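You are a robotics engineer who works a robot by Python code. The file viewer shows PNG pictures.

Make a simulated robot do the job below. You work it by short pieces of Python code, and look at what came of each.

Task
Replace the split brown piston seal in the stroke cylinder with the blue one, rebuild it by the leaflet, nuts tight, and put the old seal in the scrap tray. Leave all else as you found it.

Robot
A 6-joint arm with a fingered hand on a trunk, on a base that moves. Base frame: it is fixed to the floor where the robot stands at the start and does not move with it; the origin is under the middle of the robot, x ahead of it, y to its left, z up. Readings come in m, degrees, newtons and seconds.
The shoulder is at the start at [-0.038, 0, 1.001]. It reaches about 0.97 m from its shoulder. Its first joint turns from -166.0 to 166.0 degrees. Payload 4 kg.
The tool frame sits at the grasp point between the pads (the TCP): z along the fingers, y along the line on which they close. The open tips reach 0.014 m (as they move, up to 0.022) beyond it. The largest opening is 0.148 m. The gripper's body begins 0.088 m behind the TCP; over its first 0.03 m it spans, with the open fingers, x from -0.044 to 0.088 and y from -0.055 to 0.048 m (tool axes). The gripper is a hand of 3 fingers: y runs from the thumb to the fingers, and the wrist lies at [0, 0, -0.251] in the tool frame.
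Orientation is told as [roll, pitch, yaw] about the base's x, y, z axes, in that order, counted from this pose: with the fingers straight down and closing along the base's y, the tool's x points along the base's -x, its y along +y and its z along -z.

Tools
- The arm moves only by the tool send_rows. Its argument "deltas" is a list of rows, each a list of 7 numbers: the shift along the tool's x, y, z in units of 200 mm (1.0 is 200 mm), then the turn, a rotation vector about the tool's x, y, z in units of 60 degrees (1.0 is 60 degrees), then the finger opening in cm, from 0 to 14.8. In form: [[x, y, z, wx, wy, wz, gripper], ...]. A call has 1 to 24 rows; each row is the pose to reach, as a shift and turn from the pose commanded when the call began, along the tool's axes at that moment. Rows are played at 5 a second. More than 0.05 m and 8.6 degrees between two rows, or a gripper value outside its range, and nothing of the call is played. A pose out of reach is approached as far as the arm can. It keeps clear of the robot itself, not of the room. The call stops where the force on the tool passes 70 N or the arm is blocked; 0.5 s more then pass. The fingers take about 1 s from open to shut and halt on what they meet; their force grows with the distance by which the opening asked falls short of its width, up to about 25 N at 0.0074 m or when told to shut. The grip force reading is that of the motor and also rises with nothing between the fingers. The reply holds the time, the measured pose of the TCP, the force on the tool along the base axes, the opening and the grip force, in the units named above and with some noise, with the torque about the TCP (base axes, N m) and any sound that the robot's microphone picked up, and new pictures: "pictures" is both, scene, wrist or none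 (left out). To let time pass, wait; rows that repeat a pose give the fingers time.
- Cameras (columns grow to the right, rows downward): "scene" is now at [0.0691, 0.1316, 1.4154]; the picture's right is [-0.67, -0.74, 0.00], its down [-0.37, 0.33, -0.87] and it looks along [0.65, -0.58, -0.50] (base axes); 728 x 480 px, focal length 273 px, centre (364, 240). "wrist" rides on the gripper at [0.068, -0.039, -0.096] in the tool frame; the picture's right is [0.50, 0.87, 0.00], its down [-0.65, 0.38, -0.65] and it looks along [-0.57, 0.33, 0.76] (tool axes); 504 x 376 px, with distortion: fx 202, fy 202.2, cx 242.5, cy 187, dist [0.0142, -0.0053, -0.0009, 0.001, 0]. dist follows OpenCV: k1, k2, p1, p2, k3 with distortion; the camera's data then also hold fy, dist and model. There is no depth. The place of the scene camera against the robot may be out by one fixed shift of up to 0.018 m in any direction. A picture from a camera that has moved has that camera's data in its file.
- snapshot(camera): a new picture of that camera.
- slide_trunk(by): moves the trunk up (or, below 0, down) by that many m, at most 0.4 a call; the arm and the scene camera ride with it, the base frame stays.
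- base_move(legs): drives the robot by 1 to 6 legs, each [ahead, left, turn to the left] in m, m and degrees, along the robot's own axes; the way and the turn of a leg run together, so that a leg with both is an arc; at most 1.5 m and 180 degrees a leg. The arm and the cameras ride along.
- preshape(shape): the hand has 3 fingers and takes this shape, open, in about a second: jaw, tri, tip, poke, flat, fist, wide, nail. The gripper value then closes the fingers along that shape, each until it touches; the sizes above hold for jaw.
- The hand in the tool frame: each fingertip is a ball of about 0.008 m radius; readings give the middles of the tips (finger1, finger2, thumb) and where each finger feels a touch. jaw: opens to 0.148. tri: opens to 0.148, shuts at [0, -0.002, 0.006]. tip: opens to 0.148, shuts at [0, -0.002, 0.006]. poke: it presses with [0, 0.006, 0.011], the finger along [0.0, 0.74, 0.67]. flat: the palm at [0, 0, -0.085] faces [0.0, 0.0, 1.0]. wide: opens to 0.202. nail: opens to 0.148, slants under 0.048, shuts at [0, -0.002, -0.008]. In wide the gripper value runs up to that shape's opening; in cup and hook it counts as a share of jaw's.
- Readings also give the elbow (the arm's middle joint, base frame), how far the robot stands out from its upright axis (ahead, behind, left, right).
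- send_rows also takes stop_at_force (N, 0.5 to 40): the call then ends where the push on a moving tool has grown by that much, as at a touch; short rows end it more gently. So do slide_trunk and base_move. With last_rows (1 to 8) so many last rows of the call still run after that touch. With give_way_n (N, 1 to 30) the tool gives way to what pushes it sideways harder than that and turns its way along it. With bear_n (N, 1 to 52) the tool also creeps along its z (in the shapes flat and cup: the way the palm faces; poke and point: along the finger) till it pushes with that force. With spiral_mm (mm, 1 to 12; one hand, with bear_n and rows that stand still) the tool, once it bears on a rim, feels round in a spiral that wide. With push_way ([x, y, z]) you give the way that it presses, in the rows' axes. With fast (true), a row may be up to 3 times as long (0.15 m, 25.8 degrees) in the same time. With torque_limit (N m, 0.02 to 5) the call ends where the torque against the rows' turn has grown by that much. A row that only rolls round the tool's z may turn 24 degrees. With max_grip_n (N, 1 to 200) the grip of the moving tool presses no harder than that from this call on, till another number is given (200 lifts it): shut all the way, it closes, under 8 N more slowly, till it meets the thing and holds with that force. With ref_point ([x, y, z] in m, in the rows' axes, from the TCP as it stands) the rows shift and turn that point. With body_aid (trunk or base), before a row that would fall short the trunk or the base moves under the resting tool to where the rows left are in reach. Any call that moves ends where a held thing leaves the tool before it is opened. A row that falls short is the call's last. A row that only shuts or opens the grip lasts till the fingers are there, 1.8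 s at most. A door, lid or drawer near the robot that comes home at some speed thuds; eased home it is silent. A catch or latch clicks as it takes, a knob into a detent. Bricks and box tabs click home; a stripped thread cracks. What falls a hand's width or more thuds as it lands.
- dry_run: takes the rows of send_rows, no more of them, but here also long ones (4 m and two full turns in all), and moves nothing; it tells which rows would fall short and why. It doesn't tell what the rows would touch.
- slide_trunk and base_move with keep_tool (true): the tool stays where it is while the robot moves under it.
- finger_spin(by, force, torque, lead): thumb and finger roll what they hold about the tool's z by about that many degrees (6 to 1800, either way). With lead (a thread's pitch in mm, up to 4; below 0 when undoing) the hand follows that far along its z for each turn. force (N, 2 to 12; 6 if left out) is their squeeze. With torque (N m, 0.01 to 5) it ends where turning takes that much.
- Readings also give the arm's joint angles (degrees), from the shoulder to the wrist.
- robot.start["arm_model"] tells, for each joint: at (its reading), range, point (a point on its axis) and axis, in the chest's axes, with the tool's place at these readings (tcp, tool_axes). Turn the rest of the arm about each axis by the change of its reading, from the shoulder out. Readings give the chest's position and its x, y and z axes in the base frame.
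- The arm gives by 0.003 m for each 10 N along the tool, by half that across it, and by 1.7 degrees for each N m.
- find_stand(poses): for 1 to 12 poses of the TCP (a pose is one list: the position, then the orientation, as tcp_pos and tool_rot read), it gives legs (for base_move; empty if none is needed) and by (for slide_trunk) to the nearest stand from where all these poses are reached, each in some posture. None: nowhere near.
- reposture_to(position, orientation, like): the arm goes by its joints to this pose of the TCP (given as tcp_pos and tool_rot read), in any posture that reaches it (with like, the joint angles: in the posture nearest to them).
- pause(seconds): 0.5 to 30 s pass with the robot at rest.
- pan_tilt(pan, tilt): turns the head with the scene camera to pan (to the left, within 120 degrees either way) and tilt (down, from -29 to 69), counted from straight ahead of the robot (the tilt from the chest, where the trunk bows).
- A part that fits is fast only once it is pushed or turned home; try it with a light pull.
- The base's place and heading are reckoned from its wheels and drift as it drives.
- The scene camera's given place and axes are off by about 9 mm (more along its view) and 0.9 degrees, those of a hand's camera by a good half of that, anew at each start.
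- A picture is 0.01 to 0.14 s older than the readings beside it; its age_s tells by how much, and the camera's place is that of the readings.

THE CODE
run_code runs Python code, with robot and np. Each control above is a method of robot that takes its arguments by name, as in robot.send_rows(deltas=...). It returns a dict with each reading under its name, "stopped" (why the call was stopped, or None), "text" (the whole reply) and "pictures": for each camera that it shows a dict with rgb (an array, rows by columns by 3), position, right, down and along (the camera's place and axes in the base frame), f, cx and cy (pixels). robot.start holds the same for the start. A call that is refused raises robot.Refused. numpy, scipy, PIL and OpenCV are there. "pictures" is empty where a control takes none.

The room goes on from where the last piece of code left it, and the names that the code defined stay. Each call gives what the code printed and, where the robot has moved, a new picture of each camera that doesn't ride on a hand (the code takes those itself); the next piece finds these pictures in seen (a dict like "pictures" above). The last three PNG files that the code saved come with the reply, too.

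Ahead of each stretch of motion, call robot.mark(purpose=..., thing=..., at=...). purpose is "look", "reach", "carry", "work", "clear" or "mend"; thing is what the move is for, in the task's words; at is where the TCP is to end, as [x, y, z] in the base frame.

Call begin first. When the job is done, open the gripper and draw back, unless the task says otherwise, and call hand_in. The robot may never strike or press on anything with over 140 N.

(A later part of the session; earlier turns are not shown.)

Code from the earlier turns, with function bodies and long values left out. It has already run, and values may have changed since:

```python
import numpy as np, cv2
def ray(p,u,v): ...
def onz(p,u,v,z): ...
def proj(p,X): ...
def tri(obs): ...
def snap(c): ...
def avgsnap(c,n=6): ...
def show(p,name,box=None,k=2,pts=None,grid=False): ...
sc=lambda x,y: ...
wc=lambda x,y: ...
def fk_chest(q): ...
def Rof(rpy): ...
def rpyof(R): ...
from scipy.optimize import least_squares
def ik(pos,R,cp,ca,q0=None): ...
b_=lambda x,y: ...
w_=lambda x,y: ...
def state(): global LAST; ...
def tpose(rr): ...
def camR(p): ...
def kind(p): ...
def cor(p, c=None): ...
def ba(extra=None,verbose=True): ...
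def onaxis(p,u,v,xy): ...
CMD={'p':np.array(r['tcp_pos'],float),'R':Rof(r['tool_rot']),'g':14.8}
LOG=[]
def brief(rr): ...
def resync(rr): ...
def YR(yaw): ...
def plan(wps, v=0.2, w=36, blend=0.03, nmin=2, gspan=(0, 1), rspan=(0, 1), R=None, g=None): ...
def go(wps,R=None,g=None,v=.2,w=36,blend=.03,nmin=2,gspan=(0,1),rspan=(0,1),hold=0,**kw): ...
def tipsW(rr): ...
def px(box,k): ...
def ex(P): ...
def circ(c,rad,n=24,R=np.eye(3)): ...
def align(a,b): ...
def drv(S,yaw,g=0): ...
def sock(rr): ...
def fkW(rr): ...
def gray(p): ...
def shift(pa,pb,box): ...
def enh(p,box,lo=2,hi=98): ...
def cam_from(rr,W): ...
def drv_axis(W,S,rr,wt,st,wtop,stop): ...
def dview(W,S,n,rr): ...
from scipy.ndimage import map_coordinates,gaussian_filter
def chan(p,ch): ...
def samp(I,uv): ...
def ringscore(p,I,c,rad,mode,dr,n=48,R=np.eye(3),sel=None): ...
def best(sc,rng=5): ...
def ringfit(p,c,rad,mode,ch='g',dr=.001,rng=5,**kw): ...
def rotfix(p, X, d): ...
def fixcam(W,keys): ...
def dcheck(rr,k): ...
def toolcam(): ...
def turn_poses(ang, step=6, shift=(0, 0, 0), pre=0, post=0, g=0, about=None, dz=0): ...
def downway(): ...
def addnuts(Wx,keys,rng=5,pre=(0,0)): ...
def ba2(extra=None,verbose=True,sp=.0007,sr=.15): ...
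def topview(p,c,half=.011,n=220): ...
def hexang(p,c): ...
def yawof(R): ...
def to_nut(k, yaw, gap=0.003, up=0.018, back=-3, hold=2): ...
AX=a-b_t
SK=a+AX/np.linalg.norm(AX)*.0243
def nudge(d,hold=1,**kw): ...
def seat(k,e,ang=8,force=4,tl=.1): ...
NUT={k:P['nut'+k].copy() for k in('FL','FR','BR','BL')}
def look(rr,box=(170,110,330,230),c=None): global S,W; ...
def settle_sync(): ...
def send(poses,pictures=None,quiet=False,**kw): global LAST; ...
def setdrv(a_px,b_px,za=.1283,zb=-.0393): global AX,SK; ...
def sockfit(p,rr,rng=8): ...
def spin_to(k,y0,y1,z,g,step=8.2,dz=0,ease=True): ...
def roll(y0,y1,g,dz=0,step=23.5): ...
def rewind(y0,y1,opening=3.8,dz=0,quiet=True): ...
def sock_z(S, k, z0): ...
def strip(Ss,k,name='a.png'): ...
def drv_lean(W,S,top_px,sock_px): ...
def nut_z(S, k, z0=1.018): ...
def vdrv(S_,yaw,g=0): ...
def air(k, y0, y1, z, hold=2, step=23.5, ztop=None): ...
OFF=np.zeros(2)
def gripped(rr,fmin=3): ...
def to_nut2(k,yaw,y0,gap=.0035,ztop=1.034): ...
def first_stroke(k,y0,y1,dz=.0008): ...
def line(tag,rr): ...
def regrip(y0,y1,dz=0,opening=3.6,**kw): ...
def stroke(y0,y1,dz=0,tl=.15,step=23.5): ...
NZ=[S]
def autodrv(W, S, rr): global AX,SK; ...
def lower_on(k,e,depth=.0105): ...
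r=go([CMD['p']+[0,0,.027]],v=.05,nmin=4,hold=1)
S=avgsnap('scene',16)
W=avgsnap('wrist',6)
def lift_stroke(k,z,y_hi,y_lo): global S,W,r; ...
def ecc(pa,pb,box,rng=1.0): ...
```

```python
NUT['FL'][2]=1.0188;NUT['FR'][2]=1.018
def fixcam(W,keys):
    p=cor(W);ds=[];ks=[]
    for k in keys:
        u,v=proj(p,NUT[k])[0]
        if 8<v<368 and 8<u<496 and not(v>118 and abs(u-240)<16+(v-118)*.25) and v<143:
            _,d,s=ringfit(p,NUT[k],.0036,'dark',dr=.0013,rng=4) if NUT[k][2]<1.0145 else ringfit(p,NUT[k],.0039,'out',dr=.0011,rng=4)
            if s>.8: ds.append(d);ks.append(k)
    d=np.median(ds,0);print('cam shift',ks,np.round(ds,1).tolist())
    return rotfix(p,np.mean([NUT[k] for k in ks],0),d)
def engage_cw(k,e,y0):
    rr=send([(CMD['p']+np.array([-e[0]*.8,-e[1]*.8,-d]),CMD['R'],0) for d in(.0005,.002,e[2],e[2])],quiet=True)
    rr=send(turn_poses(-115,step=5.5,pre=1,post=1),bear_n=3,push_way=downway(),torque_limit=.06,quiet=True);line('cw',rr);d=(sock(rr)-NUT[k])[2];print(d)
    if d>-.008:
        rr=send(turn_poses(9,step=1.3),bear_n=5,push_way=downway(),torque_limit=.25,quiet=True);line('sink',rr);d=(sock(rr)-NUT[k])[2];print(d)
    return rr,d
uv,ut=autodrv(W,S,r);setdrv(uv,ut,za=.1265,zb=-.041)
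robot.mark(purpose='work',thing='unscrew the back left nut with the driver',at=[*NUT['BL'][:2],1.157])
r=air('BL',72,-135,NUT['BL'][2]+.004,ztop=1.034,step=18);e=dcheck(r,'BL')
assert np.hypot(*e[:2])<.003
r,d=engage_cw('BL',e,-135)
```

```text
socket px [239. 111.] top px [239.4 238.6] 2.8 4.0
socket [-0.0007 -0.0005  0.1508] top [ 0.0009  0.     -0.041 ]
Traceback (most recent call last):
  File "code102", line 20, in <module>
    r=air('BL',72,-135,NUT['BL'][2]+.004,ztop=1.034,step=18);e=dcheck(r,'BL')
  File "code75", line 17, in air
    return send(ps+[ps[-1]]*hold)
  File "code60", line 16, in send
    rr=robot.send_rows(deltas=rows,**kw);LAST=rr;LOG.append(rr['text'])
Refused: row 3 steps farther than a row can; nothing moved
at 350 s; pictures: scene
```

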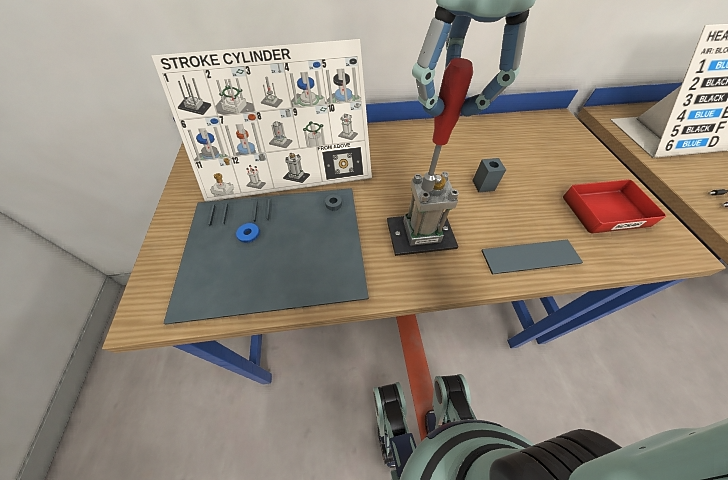

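```python
def air(k,y0,y1,z,hold=2,step=23.5,ztop=None,**kw):
    s0=CMD['p']+CMD['R']@SK;s1=np.array([*(NUT[k][:2]+OFF),z]);N=max(4,int(np.ceil(abs(y1-y0)/step))+1);w=np.ones(N);w[0]=w[-1]=.5;ps=[]
    for s in np.cumsum(w)/w.sum():
        h=np.clip((s-.1)/.7,0,1);h=h*h*(3-2*h);x=s0+(s1-s0)*h
        x[2]=np.interp(s,[0,.15,.8,1],[s0[2],ztop,ztop,z]) if ztop else s0[2]+(z-s0[2])*s
        ps.append(vdrv(x,y0+(y1-y0)*s))
    rr=send(ps+[ps[-1]]*hold,quiet=True,**kw);line('air',rr);assert gripped(rr);return rr
r=air('BL',72,-135,NUT['BL'][2]+.004,ztop=1.034,step=16,fast=True,hold=3);e=dcheck(r,'BL')
assert np.hypot(*e[:2])<.003
r,d=engage_cw('BL',e,-135)
```

```text
air None yaw -135.0 p [0.659, -0.4435, 1.1668] F [-0.3, -1.1, -1.6] Tz -0.01 w 0.0342 14.3 []
cam shift ['FL'] [[-0.9, -1.4]]
socket top px [238.64 110.73] ring [238.68 110.73] shaft [-0.04 -0.01] 4.8 4.0
socket bottom - nut [ 0.0001 -0.0004  0.0025]
cw stopped in row 14: the torque grew by the amount asked; the commanded pose is now the measured one yaw 158.7 p [0.6569, -0.4427, 1.1604] F [-0.2, 0.6, 0.2] Tz 0.03 w 0.0333 14.9 []
-0.0038933589694707393
sink None yaw 167.5 p [0.6574, -0.4426, 1.1545] F [-0.5, -0.3, 3.9] Tz -0.05 w 0.0337 15.0 []
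-0.009797937370765064
at 361 s; pictures: scene, w.png, a.png
```

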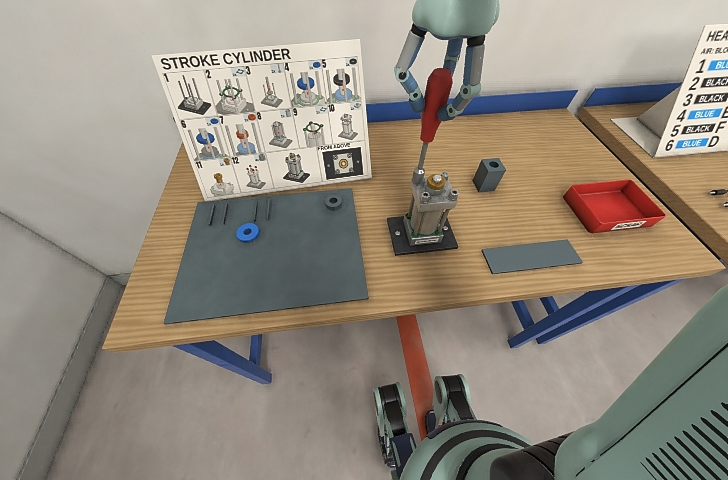

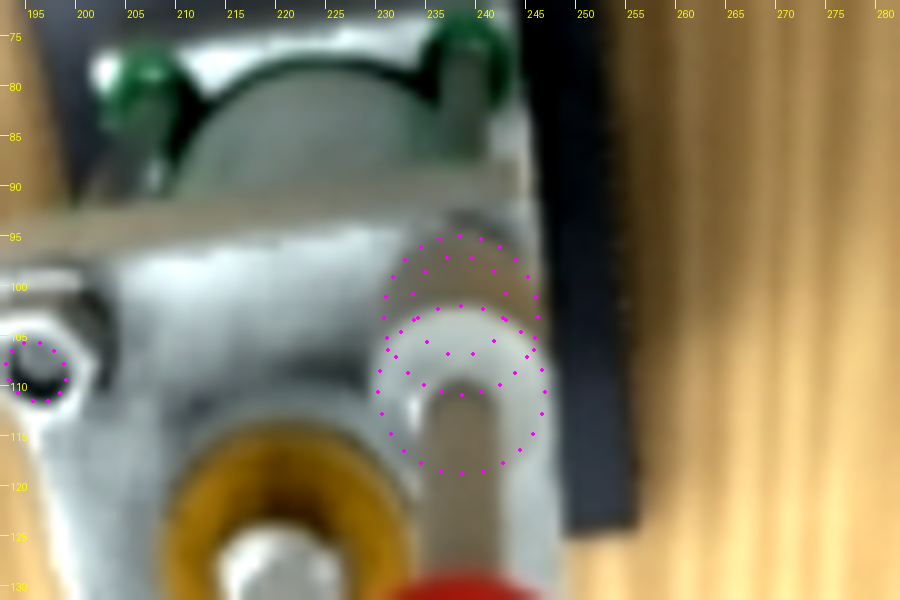

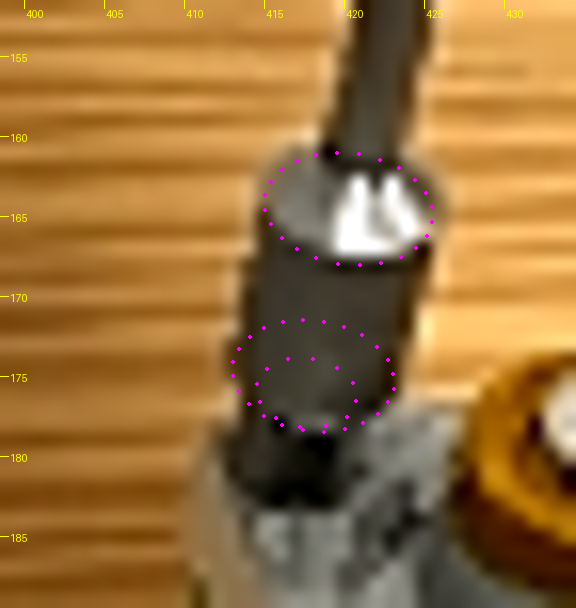

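```python
YHI,YLO=71,-256
r=send(first_stroke('BL',-192.5,YHI),torque_limit=.25,quiet=True);line('first',r);assert gripped(r)
for i in range(5):
    regrip(YHI,YLO,dz=.0002 if i else .001,opening=3.7);r=stroke(YLO,YHI,dz=.0007,tl=.1,step=23.5 if i<4 else 18);assert gripped(r)
r=go([CMD['p']+[0,0,.027]],v=.06,nmin=4,hold=1)
S=avgsnap('scene',16);W=avgsnap('wrist',6);NB=[S];print(nut_z(S,'BL',1.018))
show(cor(S),'w.png',(405,160,470,215),16,grid=5,pts=sum([circ([*NUT[k][:2],1.018],.0062,12) for k in NUT],[]))
```

```text
first None yaw 71.1 p [0.6585, -0.444, 1.1539] F [0.7, -0.4, 3.5] Tz -0.01 w 0.0324 14.8 []
grip None yaw 103.9 p [0.6589, -0.4436, 1.1541] F [0.6, -0.1, 0.5] Tz 0.04 w 0.0324 14.9 []
turn None yaw 71.2 p [0.6577, -0.4425, 1.1545] F [0.2, -0.4, 0.3] Tz 0.01 w 0.0323 15.7 []
grip None yaw 104.1 p [0.6579, -0.4425, 1.1541] F [0.1, 1.0, 0.3] Tz 0.06 w 0.0343 15.4 []
turn None yaw 71.1 p [0.6581, -0.4423, 1.1549] F [-0.1, 0.4, 0.4] Tz -0.04 w 0.0342 15.1 []
grip None yaw 104.1 p [0.658, -0.4422, 1.155] F [0.0, 0.2, -0.3] Tz 0.04 w 0.0334 15.3 []
turn None yaw 71.2 p [0.6584, -0.4439, 1.1557] F [0.4, 0.3, 0.2] Tz -0.01 w 0.033 15.2 []
grip None yaw 104.4 p [0.6582, -0.4435, 1.1555] F [-0.3, 0.3, 0.0] Tz 0.05 w 0.0337 15.0 []
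turn None yaw 71.1 p [0.6576, -0.4431, 1.1565] F [-0.4, 0.0, 0.1] Tz 0.01 w 0.0331 15.4 []
grip None yaw 104.2 p [0.6573, -0.443, 1.1563] F [0.2, 0.5, -0.2] Tz 0.0 w 0.0332 10.4 []
turn None yaw 71.3 p [0.6585, -0.444, 1.157] F [-1.3, -0.1, 0.5] Tz 0.0 w 0.034 10.7 []
stopped: None | time_s=407.8 tcp_pos=[0.658, -0.4421, 1.1841] tool_rot=[0.2, 0.1, 71.1] wrist_force=[0.0, -0.3, -0.8] wrist_torque=[0.0, -0.01, -0.01] width=0.0338 finger_force=14.8 fingertips=[[0.0162, 0.0052, 0.0042], [-0.0182, 0.0131, 0.0048], [-0.0002, -0.023, 0.0037]] joint angles=[-6.4, 3.6, 0.0, 67.9, -1.2, 97.4, -163.3]
    touch: [[0.0106, 0.005, 0.004], [-0.0163, 0.0083, 0.0041], [-0.003, -0.0182, 0.0043]] | joints allow a turn about the tool's z of: [330.0, 0.0]
(1.0159, np.float64(417.69), np.float64(175.08))
at 408 s; pictures: scene, w.png
```

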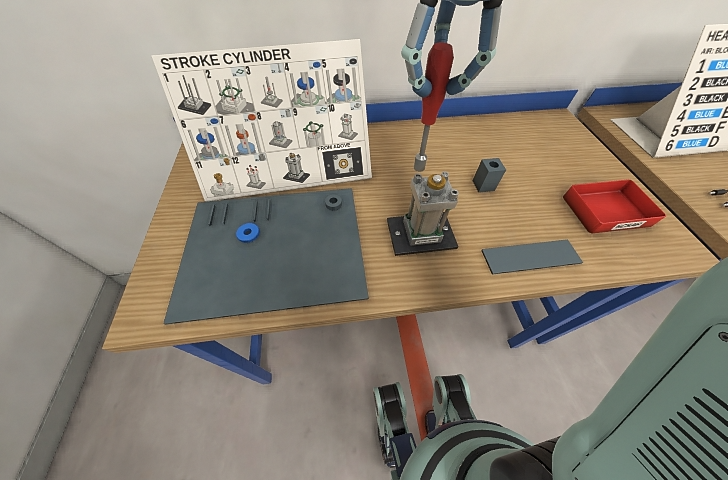

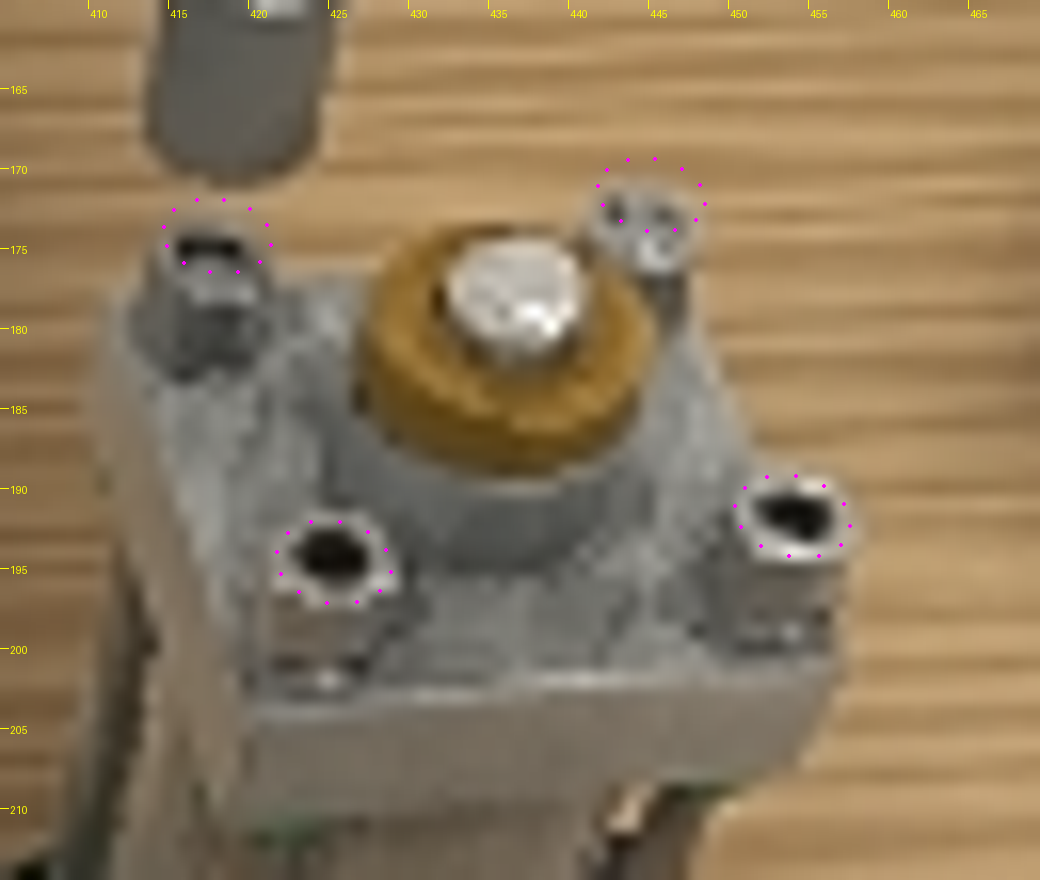

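```python
def cycle(k,z,y_from,y_to,dz,lift=True,tl=.08,fresh=False,**kw):
    # off the nut, wind back in the air, on again, turn from y_to to y_from
    global r,e
    if lift:
        p=CMD['p'].copy();zt=z+.0045+SK[2];sg=np.sign(y_to-y_from)
        ps=[(p+[0,0,(zt-p[2])*s],YR(y_from+sg*d),0) for s,d in((.25,1),(.7,2),(1,2))]
        N=int(np.ceil(abs(y_to-y_from)/23.5))+1;w=np.ones(N);w[0]=w[-1]=.5;p1=vdrv([*(NUT[k][:2]+OFF),z+.0035],y_to)[0];pa=ps[-1][0]
        ps+=[(pa+(p1-pa)*s,YR(y_from+sg*2+(y_to-y_from-sg*2)*s),0) for s in np.cumsum(w)/w.sum()];ps+=[ps[-1]]*2
        r=send(ps,quiet=True);line('back',r);assert gripped(r)
    else: r=air(k,y_from,y_to,z+.0037)
    NUT[k][2]=z;e=dcheck(r,k);assert np.hypot(*e[:2])<.003
    r,d=lower_on(k,e,depth=.011);assert d<-.006
    if fresh:
        p=np.r_[NUT[k][:2],CMD['p'][2]];r=send([(CMD['p'],CMD['R'],4.1),(p,CMD['R'],4.1),(p,CMD['R'],0),(p,CMD['R'],0)],quiet=True);line('fresh',r);assert gripped(r)
    r=stroke(y_to,y_from,dz=dz,tl=tl,**kw)
    W_=avgsnap('wrist',3)
    return r
def peek(k,z):
    global r,S,W
    r=go([CMD['p']+[0,0,.025]],v=.07,nmin=4,hold=1,quiet=True);S=avgsnap('scene',16);W=avgsnap('wrist',6);print('nut',k,nut_z(S,k,z))
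uv,ut=autodrv(W,S,r);setdrv(uv,ut,za=.1275,zb=-.040)
cycle('BL',1.0142,71,-231,.0008,lift=False,fresh=True);assert gripped(r)
W=avgsnap('wrist',4);uv,ut=autodrv(W,S,r);setdrv((239.5,110.8),ut,za=.1275,zb=-.040)
for z in(1.015,1.0158):
    cycle('BL',z,71,-231,.0008);assert gripped(r)
peek('BL',1.017);NB.append(S);strip(NB,'BL')
```

```text
socket px [237.5 109.9] top px [232.2 237.5] 4.6 4.3
socket [-0.0004 -0.0022  0.1518] top [-0.0013 -0.0028 -0.04  ]
air None yaw 129.1 p [0.6577, -0.4472, 1.168] F [-0.8, 0.8, -1.4] Tz -0.03 w 0.0341 14.7 []
cam shift ['FR', 'BR'] [[0.3, 2.0], [0.1, 1.9]]
socket top px [236.75 109.8 ] ring [236.83 109.8 ] shaft [-0.1   0.07] 4.4 4.3
socket bottom - nut [ 0.0012 -0.0001  0.002 ]
lower stopped in row 7: the force on the tool changed by as much as was asked; the commanded pose now lies on the row's line, as far along as the tool got yaw 129.4 p [0.6561, -0.4444, 1.1573] F [0.0, -0.4, 0.7] Tz 0.03 w 0.0341 15.2 []
[-0.0011  0.0002 -0.0087]
fresh None yaw 129.4 p [0.6574, -0.4423, 1.156] F [0.5, 0.3, 0.4] Tz 0.01 w 0.0291 14.8 []
turn None yaw 71.2 p [0.6582, -0.4433, 1.1574] F [-0.9, 0.4, -1.3] Tz -0.04 w 0.0291 14.9 []
socket px [239.  111.2] top px [229.  240.5] 5.0 3.9
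socket [0.0002 0.0006 0.1518] top [-0.0042 -0.003  -0.04  ]
back None yaw 129.1 p [0.6585, -0.4424, 1.1702] F [0.2, -0.5, -1.3] Tz 0.0 w 0.0291 15.1 []
cam shift ['FR', 'BR'] [[-0.7, 0.5], [-1.1, 0.2]]
socket top px [237.84 110.56] ring [237.61 110.56] shaft [ 0.28 -0.22] 4.3 4.2
socket bottom - nut [0.0029 0.0011 0.0034]
Traceback (most recent call last):
  File "code105", line 26, in <module>
    cycle('BL',z,71,-231,.0008);assert gripped(r)
    ~~~~~^^^^^^^^^^^^^^^^^^^^^^
  File "code105", line 12, in cycle
    NUT[k][2]=z;e=dcheck(r,k);assert np.hypot(*e[:2])<.003
                                     ^^^^^^^^^^^^^^^^^^^^^
AssertionError
at 422 s; pictures: scene, w.png, a.png
```

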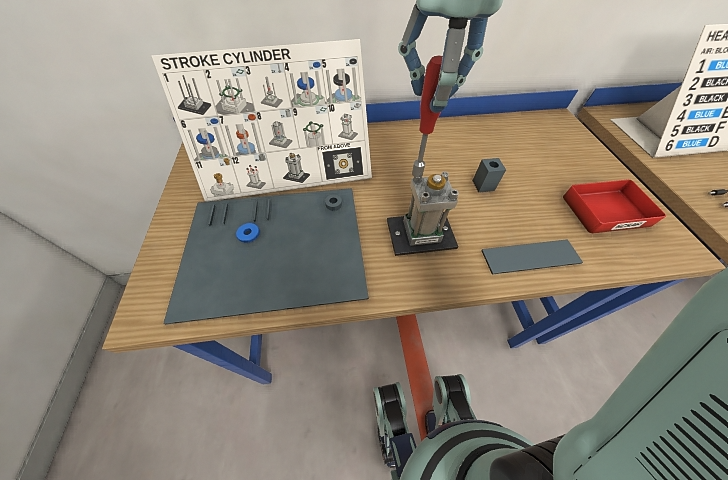

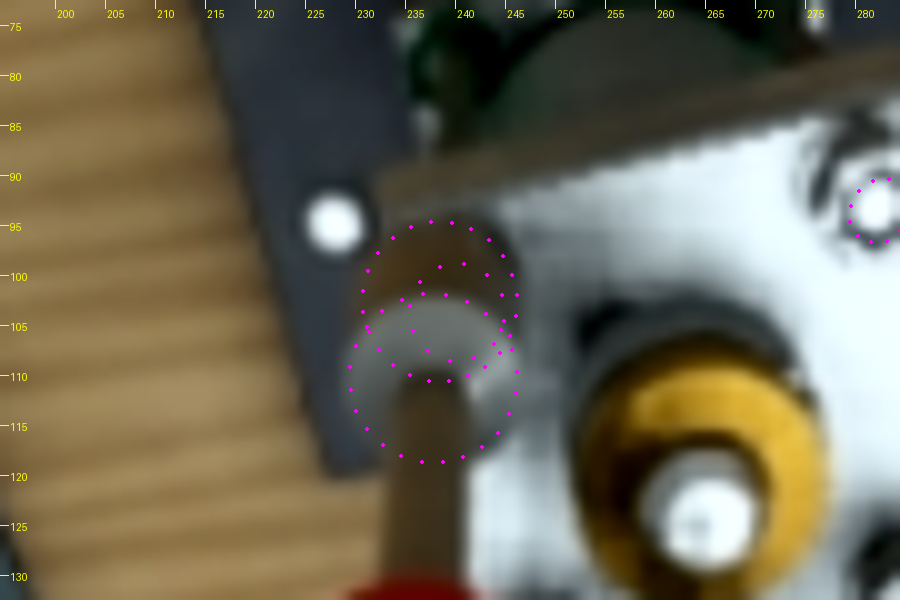

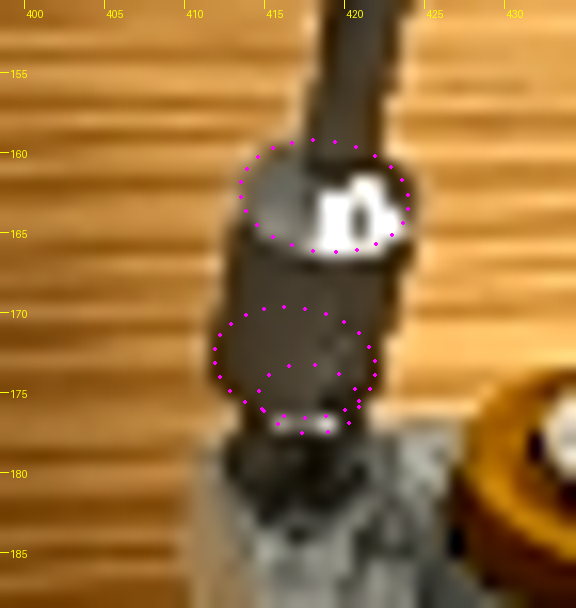

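```python
def centre(k,tol=.002):
    global r,e
    for i in range(3):
        e=dcheck(r,k)
        if np.hypot(*e[:2])<tol: return
        assert np.hypot(*e[:2])<.007
        r=nudge([-e[0],-e[1],0],hold=2,quiet=True)
    raise RuntimeError('not centred')
def learn_sk():
    global SK,AX
    W_=avgsnap('wrist',3);uv,ut=autodrv(W_,None,r);za=SK[2]-.0243;setdrv(uv,ut,za=za,zb=za-.1675)
def on_and_turn(k,z,y0,y1,dz,tl=.08,**kw):
    global r
    NUT[k][2]=z;learn_sk();centre(k)
    r,d=lower_on(k,e,depth=.0105);assert d<-.006
    r=send(spin_about(y0,y1,dz,**kw),quiet=True,torque_limit=tl);line('turn',r)
def spin_about(y0,y1,dz,step=23.5):
    c=CMD['p']+CMD['R']@SK;N=int(np.ceil(abs(y1-y0)/step))+1;w=np.ones(N);w[0]=w[-1]=.5
    return [vdrv(c+[0,0,dz*s],y0+(y1-y0)*s) for s in np.cumsum(w)/w.sum()]
def off_and_back(k,z,y_from,y_to):
    global r
    p=CMD['p'].copy();zt=z+.0045+SK[2];sg=np.sign(y_to-y_from);c=CMD['p']+CMD['R']@SK;c[2]=z+.0045
    ps=[(p+[0,0,(zt-p[2])*s],YR(y_from+sg*d),0) for s,d in((.25,1),(.7,2),(1,2))]
    N=int(np.ceil(abs(y_to-y_from)/23.5))+1;w=np.ones(N);w[0]=w[-1]=.5;c1=np.r_[c[:2],z+.0037]
    ps+=[vdrv(c+(c1-c)*s,y_from+sg*2+(y_to-y_from-sg*2)*s) for s in np.cumsum(w)/w.sum()];ps+=[ps[-1]]*2
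    r=send(ps,quiet=True);line('back',r);assert gripped(r)
on_and_turn('BL',1.015,-231,71,.0008);assert gripped(r)
off_and_back('BL',1.0158,71,-231);on_and_turn('BL',1.0158,-231,71,.0008);assert gripped(r)
peek('BL',1.017);NB.append(S);strip(NB,'BL')
```

```text
socket px [237.7 110.7] top px [231.1 241.1] 4.3 4.5
socket [-0.0008 -0.0016  0.1518] top [-0.0042 -0.0019 -0.04  ]
cam shift ['FR', 'BR'] [[-0.7, 0.5], [-1.1, 0.1]]
socket top px [237.8  110.57] ring [237.64 110.57] shaft [ 0.21 -0.24] 4.2 4.1
socket bottom - nut [0.0031 0.0015 0.0034]
cam shift ['FR', 'BR'] [[-1.3, 1.4], [-1.6, 1.2]]
socket top px [237.41 110.52] ring [237.27 110.52] shaft [ 0.18 -0.08] 4.2 4.3
socket bottom - nut [0.0003 0.0009 0.0046]
lower stopped in row 4: the force on the tool changed by as much as was asked; the commanded pose now lies on the row's line, as far along as the tool got yaw 129.2 p [0.6545, -0.4451, 1.1683] F [-0.1, 1.0, -1.6] Tz 0.01 w 0.0289 14.9 []
[-0.0026 -0.0011  0.0015]
Traceback (most recent call last):
  File "code106", line 28, in <module>
    on_and_turn('BL',1.015,-231,71,.0008);assert gripped(r)
    ~~~~~~~~~~~^^^^^^^^^^^^^^^^^^^^^^^^^^
  File "code106", line 16, in on_and_turn
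    r,d=lower_on(k,e,depth=.0105);assert d<-.006
                                         ^^^^^^^
AssertionError
at 425 s; pictures: scene, w.png, a.png
```

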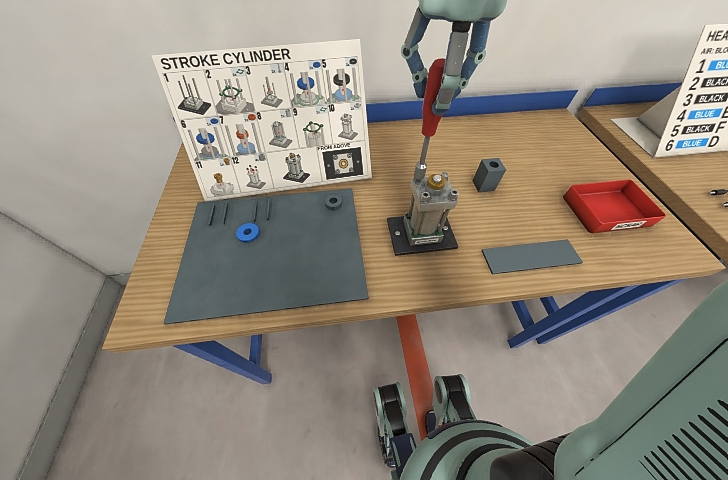

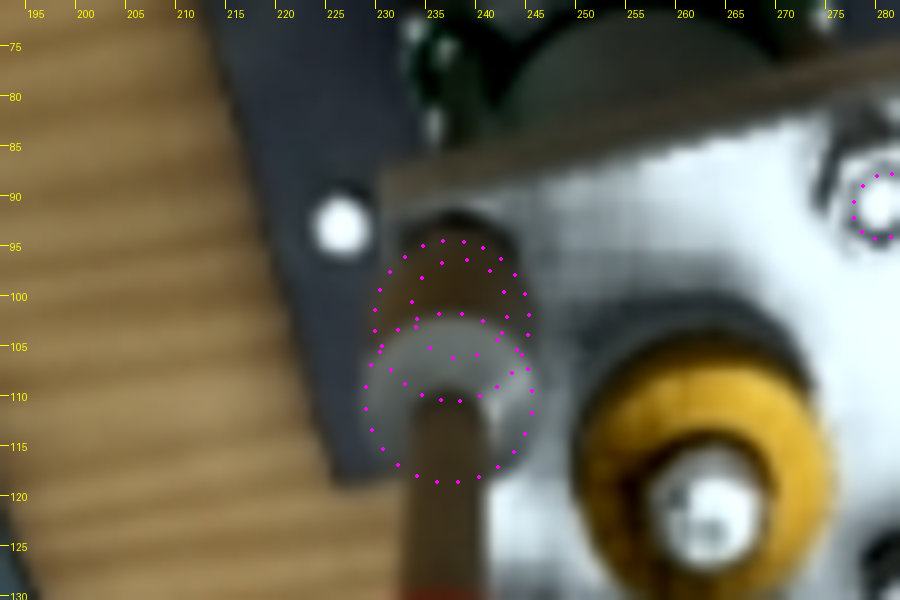

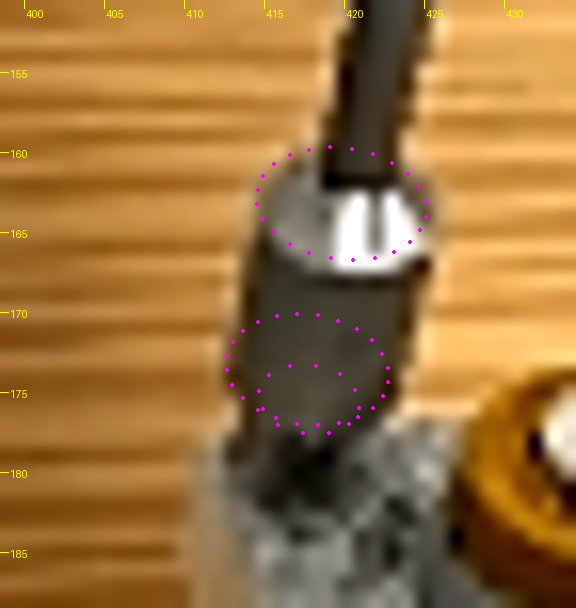

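```python
import inspect
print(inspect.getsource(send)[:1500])
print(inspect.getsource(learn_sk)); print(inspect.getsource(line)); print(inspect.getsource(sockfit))
print(sock(r)-NUT['BL'], r['wrist_force'], r['tcp_pos'])
e=dcheck(r,'BL')
```

```text
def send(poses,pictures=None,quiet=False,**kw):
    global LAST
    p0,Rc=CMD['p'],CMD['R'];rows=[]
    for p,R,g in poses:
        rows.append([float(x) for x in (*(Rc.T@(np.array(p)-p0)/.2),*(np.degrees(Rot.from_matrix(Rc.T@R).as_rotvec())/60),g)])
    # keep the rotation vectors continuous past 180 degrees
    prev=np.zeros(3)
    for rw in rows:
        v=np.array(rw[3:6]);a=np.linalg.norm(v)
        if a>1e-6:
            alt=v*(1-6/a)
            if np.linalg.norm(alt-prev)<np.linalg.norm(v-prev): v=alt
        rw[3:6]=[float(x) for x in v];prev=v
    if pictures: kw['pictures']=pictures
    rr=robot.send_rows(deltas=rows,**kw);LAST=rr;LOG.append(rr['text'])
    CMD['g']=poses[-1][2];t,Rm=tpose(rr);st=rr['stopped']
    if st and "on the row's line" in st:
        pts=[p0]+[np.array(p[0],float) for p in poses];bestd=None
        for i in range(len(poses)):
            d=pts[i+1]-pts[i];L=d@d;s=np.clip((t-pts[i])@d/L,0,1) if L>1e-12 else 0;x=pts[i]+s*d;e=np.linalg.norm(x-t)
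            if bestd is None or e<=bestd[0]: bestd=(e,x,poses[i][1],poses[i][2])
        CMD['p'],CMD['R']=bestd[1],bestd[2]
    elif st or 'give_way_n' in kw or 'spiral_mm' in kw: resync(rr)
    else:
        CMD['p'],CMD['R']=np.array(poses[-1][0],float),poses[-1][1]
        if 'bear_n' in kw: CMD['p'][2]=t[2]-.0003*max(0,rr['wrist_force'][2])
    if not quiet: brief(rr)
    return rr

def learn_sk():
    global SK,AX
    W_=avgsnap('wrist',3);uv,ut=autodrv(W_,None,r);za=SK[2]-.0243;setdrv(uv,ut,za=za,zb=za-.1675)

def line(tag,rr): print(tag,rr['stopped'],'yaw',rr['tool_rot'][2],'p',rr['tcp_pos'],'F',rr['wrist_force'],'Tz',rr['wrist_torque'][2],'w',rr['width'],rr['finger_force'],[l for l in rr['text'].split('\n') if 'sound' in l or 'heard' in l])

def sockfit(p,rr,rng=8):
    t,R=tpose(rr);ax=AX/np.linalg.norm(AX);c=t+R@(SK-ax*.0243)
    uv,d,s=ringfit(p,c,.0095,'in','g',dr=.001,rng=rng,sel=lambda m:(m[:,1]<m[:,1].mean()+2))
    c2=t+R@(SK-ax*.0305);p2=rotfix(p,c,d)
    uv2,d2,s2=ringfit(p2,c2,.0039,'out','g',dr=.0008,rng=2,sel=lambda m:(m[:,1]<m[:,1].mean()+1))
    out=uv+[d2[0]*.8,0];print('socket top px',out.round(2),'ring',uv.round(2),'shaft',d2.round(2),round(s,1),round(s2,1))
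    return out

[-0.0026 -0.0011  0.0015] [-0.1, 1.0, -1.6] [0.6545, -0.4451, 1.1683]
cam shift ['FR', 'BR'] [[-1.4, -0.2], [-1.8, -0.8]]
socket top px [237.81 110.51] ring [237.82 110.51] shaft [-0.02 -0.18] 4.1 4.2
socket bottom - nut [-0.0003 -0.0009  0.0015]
at 425 s; pictures: w.png, a.png
```

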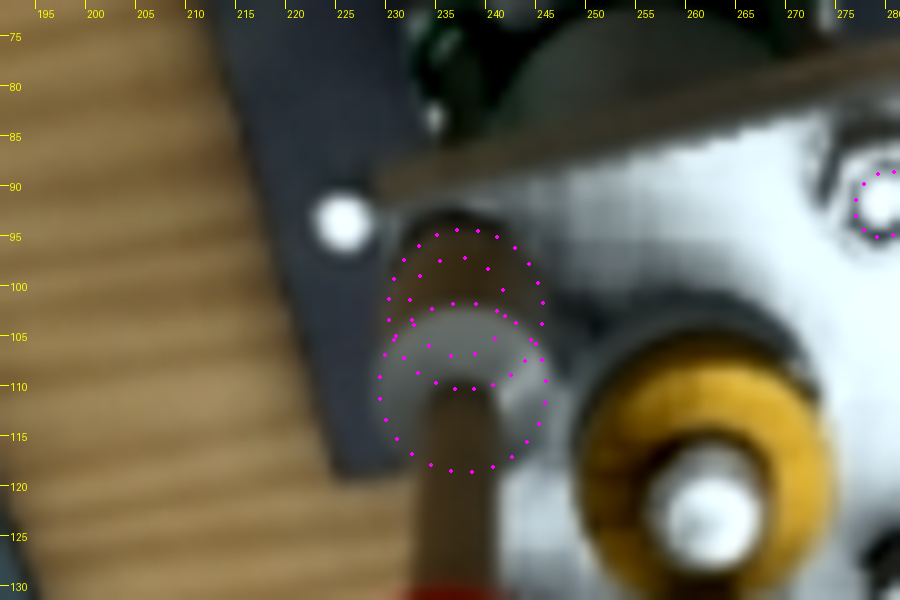

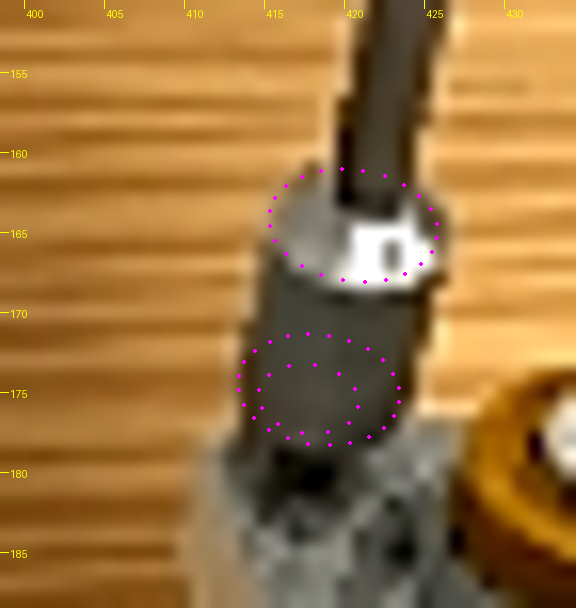

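```python
print(LOG[-1][:600])
robot.mark(purpose='work',thing='back left nut, with the nut driver',at=[0.655,-0.4435,1.157])
r,d=lower_on('BL',e,depth=.0105)
```

```text
time_s: 424.5
tcp_pos: [0.6545, -0.4451, 1.1683]
tool_rot: [0.0, 0.0, 129.2]
wrist_force: [-0.1, 1.0, -1.6]
wrist_torque: [0.0, 0.0, 0.01]
width: 0.0289
finger_force: 14.9
shape: tip
fingertips: [[0.0136, 0.0081, 0.0045], [-0.0199, 0.0121, 0.0055], [-0.0008, -0.0218, 0.0051]]
touch: [[0.0092, 0.0061, 0.0061], [-0.0187, 0.0079, 0.0064], [-0.0028, -0.0169, 0.0053]]
joint angles: [-6.1, 2.4, 0.0, 72.2, -1.3, 94.2, 138.3]
elbow: [0.3143, -0.4274, 1.3557]
joints allow a turn about the tool's z of: [30.0, -310.0]
trunk travel left (down, up): [-0.15, 0.167]
robot x, y, heading: [0.2247, -0.4209, -8.
lower stopped in row 3: the force on the tool changed by as much as was asked; the commanded pose now lies on the row's line, as far along as the tool got yaw 129.2 p [0.6561, -0.444, 1.1674] F [-0.4, 1.1, -1.1] Tz 0.0 w 0.0289 15.0 []
[-0.001   0.      0.0006]
at 426 s; pictures: scene
```

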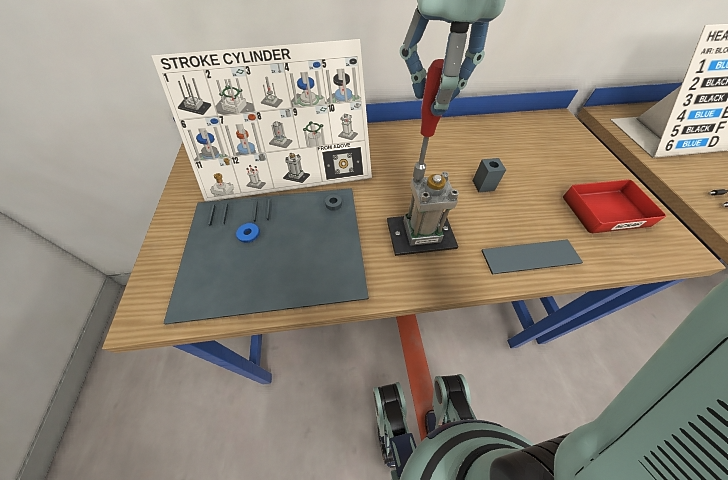

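```python
ps=spin_about(-231,71,0,step=16)
print(len(ps))
r=send(ps,quiet=True,bear_n=3,push_way=downway(),torque_limit=.1);line('turn',r);print(sock(r)-NUT['BL'])
e=dcheck(r,'BL')
```

```text
20
turn None yaw 71.2 p [0.6536, -0.4418, 1.1589] F [0.3, 0.1, -0.8] Tz -0.03 w 0.0286 14.8 []
[-0.0031 -0.0001 -0.0079]
cam shift ['FL', 'FR', 'BR'] [[-0.5, 0.8], [0.3, 1.4], [-0.1, 1.4]]
socket top px [236.51 110.64] ring [236.45 110.64] shaft [ 0.08 -0.17] 4.8 5.0
socket bottom - nut [ 0.0004 -0.0006 -0.0079]
at 430 s; pictures: scene, w.png, a.png
```

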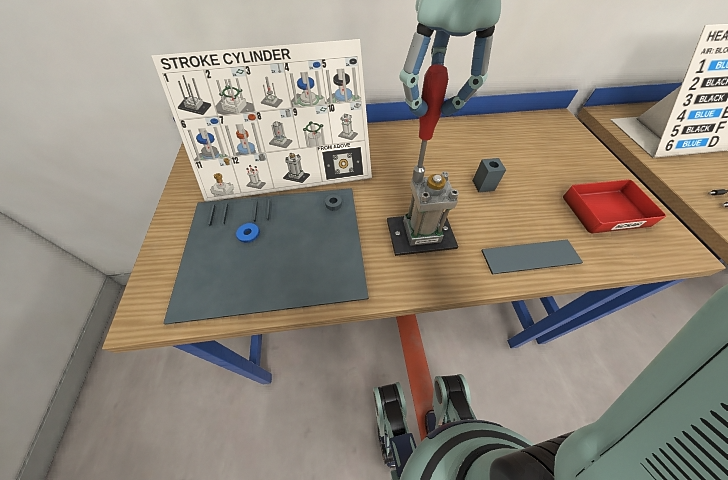

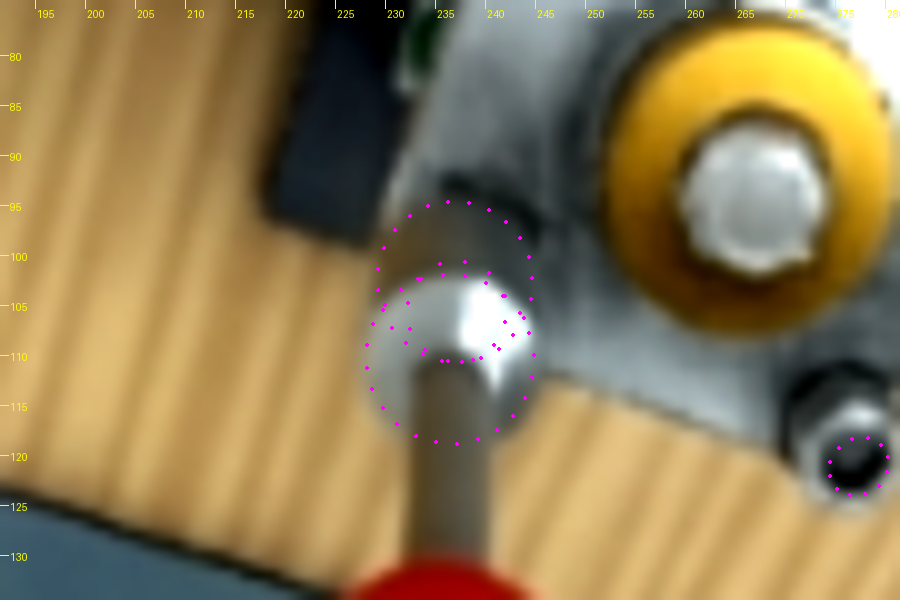

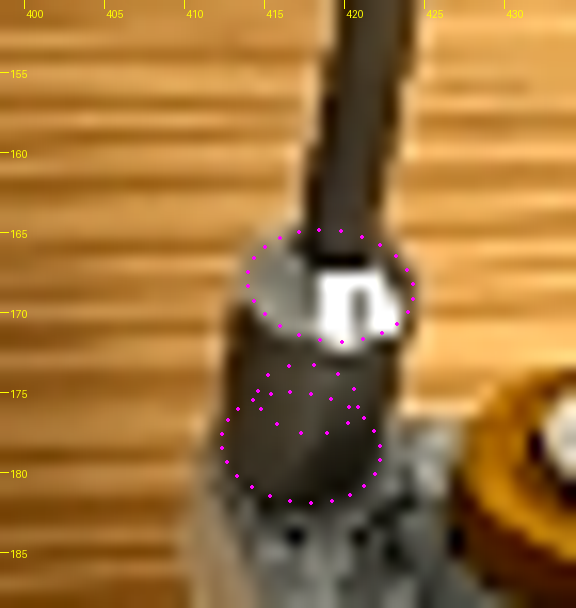

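```python
def cycle(k,z,y0,y1,tl=.1):
    global r,e
    off_and_back(k,z,y1,y0);NUT[k][2]=z;learn_sk();centre(k)
    r,d=lower_on(k,e,depth=.0095)
    r=send(spin_about(y0,y1,0,step=23.5 if d<-.005 else 16),quiet=True,bear_n=3,push_way=downway(),torque_limit=tl);line('turn',r);print('SOCKET z',sock(r)[2].round(4))
    assert gripped(r) and not r['stopped']
cycle('BL',1.016,-231,71)
```

```text
back None yaw 129.4 p [0.6553, -0.4438, 1.1721] F [0.1, 1.0, -1.8] Tz -0.02 w 0.0287 15.9 []
socket px [235.9 112.8] top px [232.2 241.2] 3.4 4.4
socket [-0.0043 -0.0024  0.1518] top [-0.004  -0.0014 -0.04  ]
cam shift ['FR', 'BR'] [[-1.4, 2.1], [-1.8, 2.0]]
socket top px [235.82 112.64] ring [235.39 112.64] shaft [0.53 0.03] 3.4 4.3
socket bottom - nut [-0.0025  0.005   0.0043]
cam shift ['FR', 'BR'] [[-0.1, 1.2], [-0.3, 1.0]]
socket top px [235.99 112.57] ring [236.14 112.57] shaft [-0.2   0.01] 4.4 4.3
socket bottom - nut [-0.0003 -0.0006  0.0021]
lower stopped in row 4: the force on the tool changed by as much as was asked; the commanded pose now lies on the row's line, as far along as the tool got yaw 128.9 p [0.6584, -0.4487, 1.1702] F [-0.5, -0.5, 0.4] Tz 0.02 w 0.0291 15.1 []
[-0.0002 -0.001   0.0024]
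turn None yaw 71.3 p [0.6534, -0.4468, 1.1596] F [0.3, 0.2, -0.1] Tz 0.0 w 0.0291 14.9 []
SOCKET z 1.0078
at 441 s; pictures: scene, w.png, a.png
```

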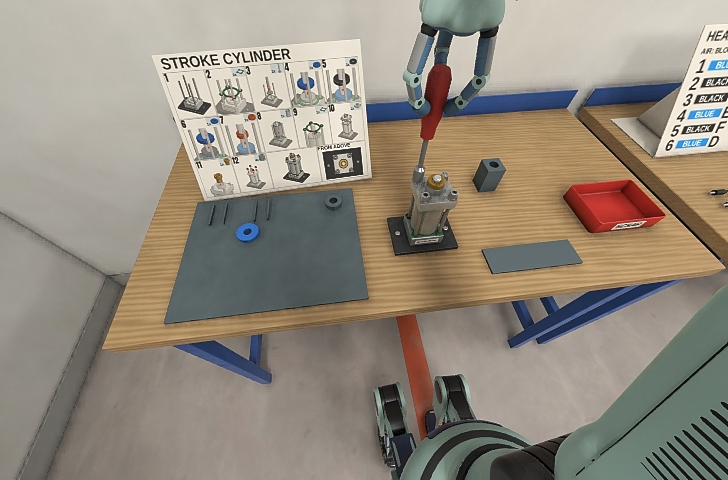

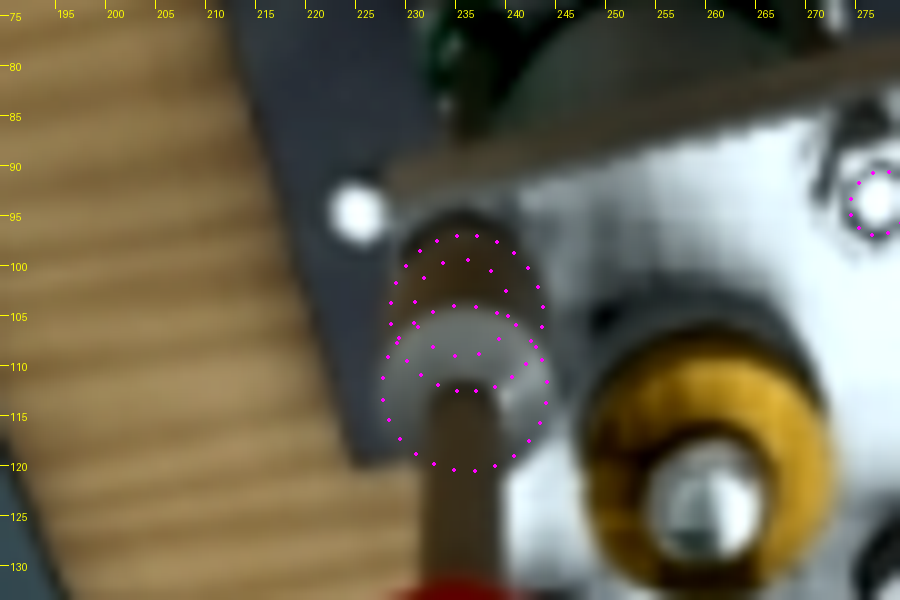

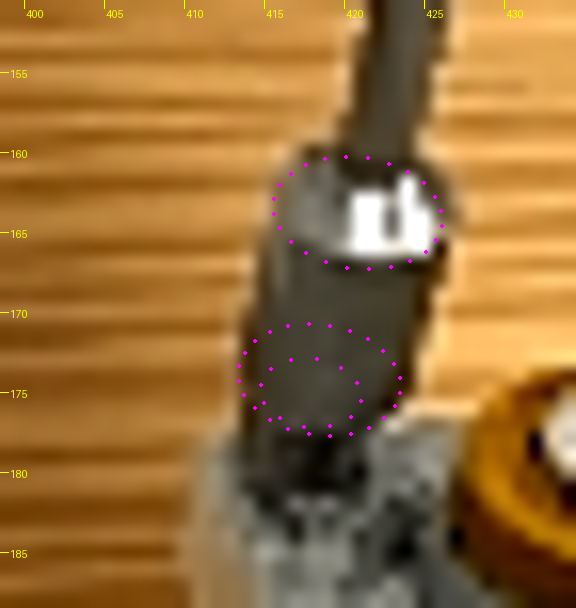

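```python
learn_sk();cycle('BL',1.0178,-231,71)
learn_sk();cycle('BL',1.0185,-231,71)
```

```text
socket px [235.8 113.5] top px [231.6 241.6] 4.5 3.7
socket [-0.0051 -0.0021  0.1518] top [-0.0044 -0.0014 -0.04  ]
Traceback (most recent call last):
  File "code112", line 1, in <module>
    learn_sk();cycle('BL',1.0178,-231,71)
               ~~~~~^^^^^^^^^^^^^^^^^^^^^
  File "code111", line 3, in cycle
    off_and_back(k,z,y1,y0);NUT[k][2]=z;learn_sk();centre(k)
    ~~~~~~~~~~~~^^^^^^^^^^^
  File "code106", line 27, in off_and_back
    r=send(ps,quiet=True);line('back',r);assert gripped(r)
  File "code60", line 16, in send
    rr=robot.send_rows(deltas=rows,**kw);LAST=rr;LOG.append(rr['text'])
Refused: row 5 steps farther than a row can; nothing moved
at 441 s; pictures: scene
```

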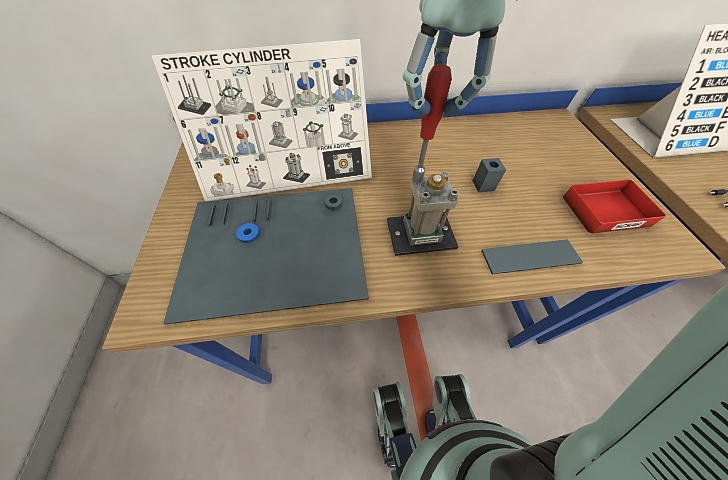

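```python
def rstep(): return min(23.5,np.degrees(.00185/np.hypot(*SK[:2])))
def off_and_back(k,z,y_from,y_to):
    global r
    p=CMD['p'].copy();zt=z+.0045+SK[2];sg=np.sign(y_to-y_from);c=CMD['p']+CMD['R']@SK;c[2]=z+.0045
    ps=[(p+[0,0,(zt-p[2])*s],YR(y_from+sg*d),0) for s,d in((.25,1),(.7,2),(1,2))]
    N=min(19,int(np.ceil(abs(y_to-y_from)/rstep()))+1);w=np.ones(N);w[0]=w[-1]=.5;c1=np.r_[c[:2],z+.0037]
    ps+=[vdrv(c+(c1-c)*s,y_from+sg*2+(y_to-y_from-sg*2)*s) for s in np.cumsum(w)/w.sum()];ps+=[ps[-1]]*2
    r=send(ps,quiet=True);line('back',r);assert gripped(r)
def cycle(k,z,y0,y1,tl=.1):
    global r,e
    learn_sk();off_and_back(k,z,y1,y0);NUT[k][2]=z;learn_sk();centre(k)
    r,d=lower_on(k,e,depth=.0095)
    r=send(spin_about(y0,y1,0,step=min(rstep(),23.5 if d<-.005 else 16)),quiet=True,bear_n=3,push_way=downway(),torque_limit=tl);line('turn',r);print('SOCKET z',sock(r)[2].round(4))
    assert gripped(r) and not r['stopped']
cycle('BL',1.0178,-231,71)
cycle('BL',1.0185,-231,71)
```

```text
socket px [235.8 113.4] top px [231.7 241.7] 4.6 3.8
socket [-0.005  -0.0021  0.1518] top [-0.0045 -0.0014 -0.04  ]
back None yaw 129.1 p [0.6584, -0.4472, 1.1718] F [1.0, 0.4, -1.5] Tz -0.04 w 0.0291 15.0 []
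socket px [236.7 113.3] top px [231.  241.6] 4.4 4.4
socket [-0.0043 -0.0011  0.1518] top [-0.0046 -0.0017 -0.04  ]
cam shift ['FR', 'BR'] [[-0.4, 1.8], [-0.5, 2.0]]
socket top px [236.65 113.2 ] ring [236.67 113.2 ] shaft [-0.02  0.01] 4.3 4.1
socket bottom - nut [0.0011 0.0001 0.0022]
lower stopped in row 5: the force on the tool changed by as much as was asked; the commanded pose now lies on the row's line, as far along as the tool got yaw 129.1 p [0.6573, -0.448, 1.1695] F [0.3, 0.3, -0.3] Tz 0.02 w 0.0292 14.9 []
[-0.0018 -0.0014 -0.0001]
turn None yaw 71.4 p [0.6531, -0.4471, 1.1592] F [0.8, 0.1, 2.8] Tz -0.01 w 0.0292 15.0 []
SOCKET z 1.0074
socket px [236.2 113.6] top px [230.6 242.2] 4.8 3.9
socket [-0.0049 -0.0015  0.1518] top [-0.0051 -0.0016 -0.04  ]
back None yaw 129.3 p [0.6602, -0.449, 1.1737] F [0.6, -0.1, -1.2] Tz -0.04 w 0.0293 14.9 []
socket px [236.8 113.6] top px [230.2 241.8] 4.6 4.4
socket [-0.0045 -0.0007  0.1518] top [-0.0049 -0.002  -0.04  ]
cam shift ['FR', 'BR'] [[-1.3, 1.0], [-1.5, 0.9]]
socket top px [236.81 113.62] ring [236.94 113.62] shaft [-0.16 -0.06] 4.7 4.1
socket bottom - nut [ 0.0001 -0.0009  0.0034]
lower None yaw 128.9 p [0.6589, -0.4469, 1.1613] F [0.7, 0.6, -1.0] Tz 0.02 w 0.0293 15.0 []
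[-0.0012 -0.0004 -0.009 ]
turn None yaw 71.2 p [0.6543, -0.4475, 1.1604] F [-0.3, -0.1, 2.8] Tz 0.0 w 0.0293 14.6 []
SOCKET z 1.0086
at 462 s; pictures: scene, w.png, a.png
```

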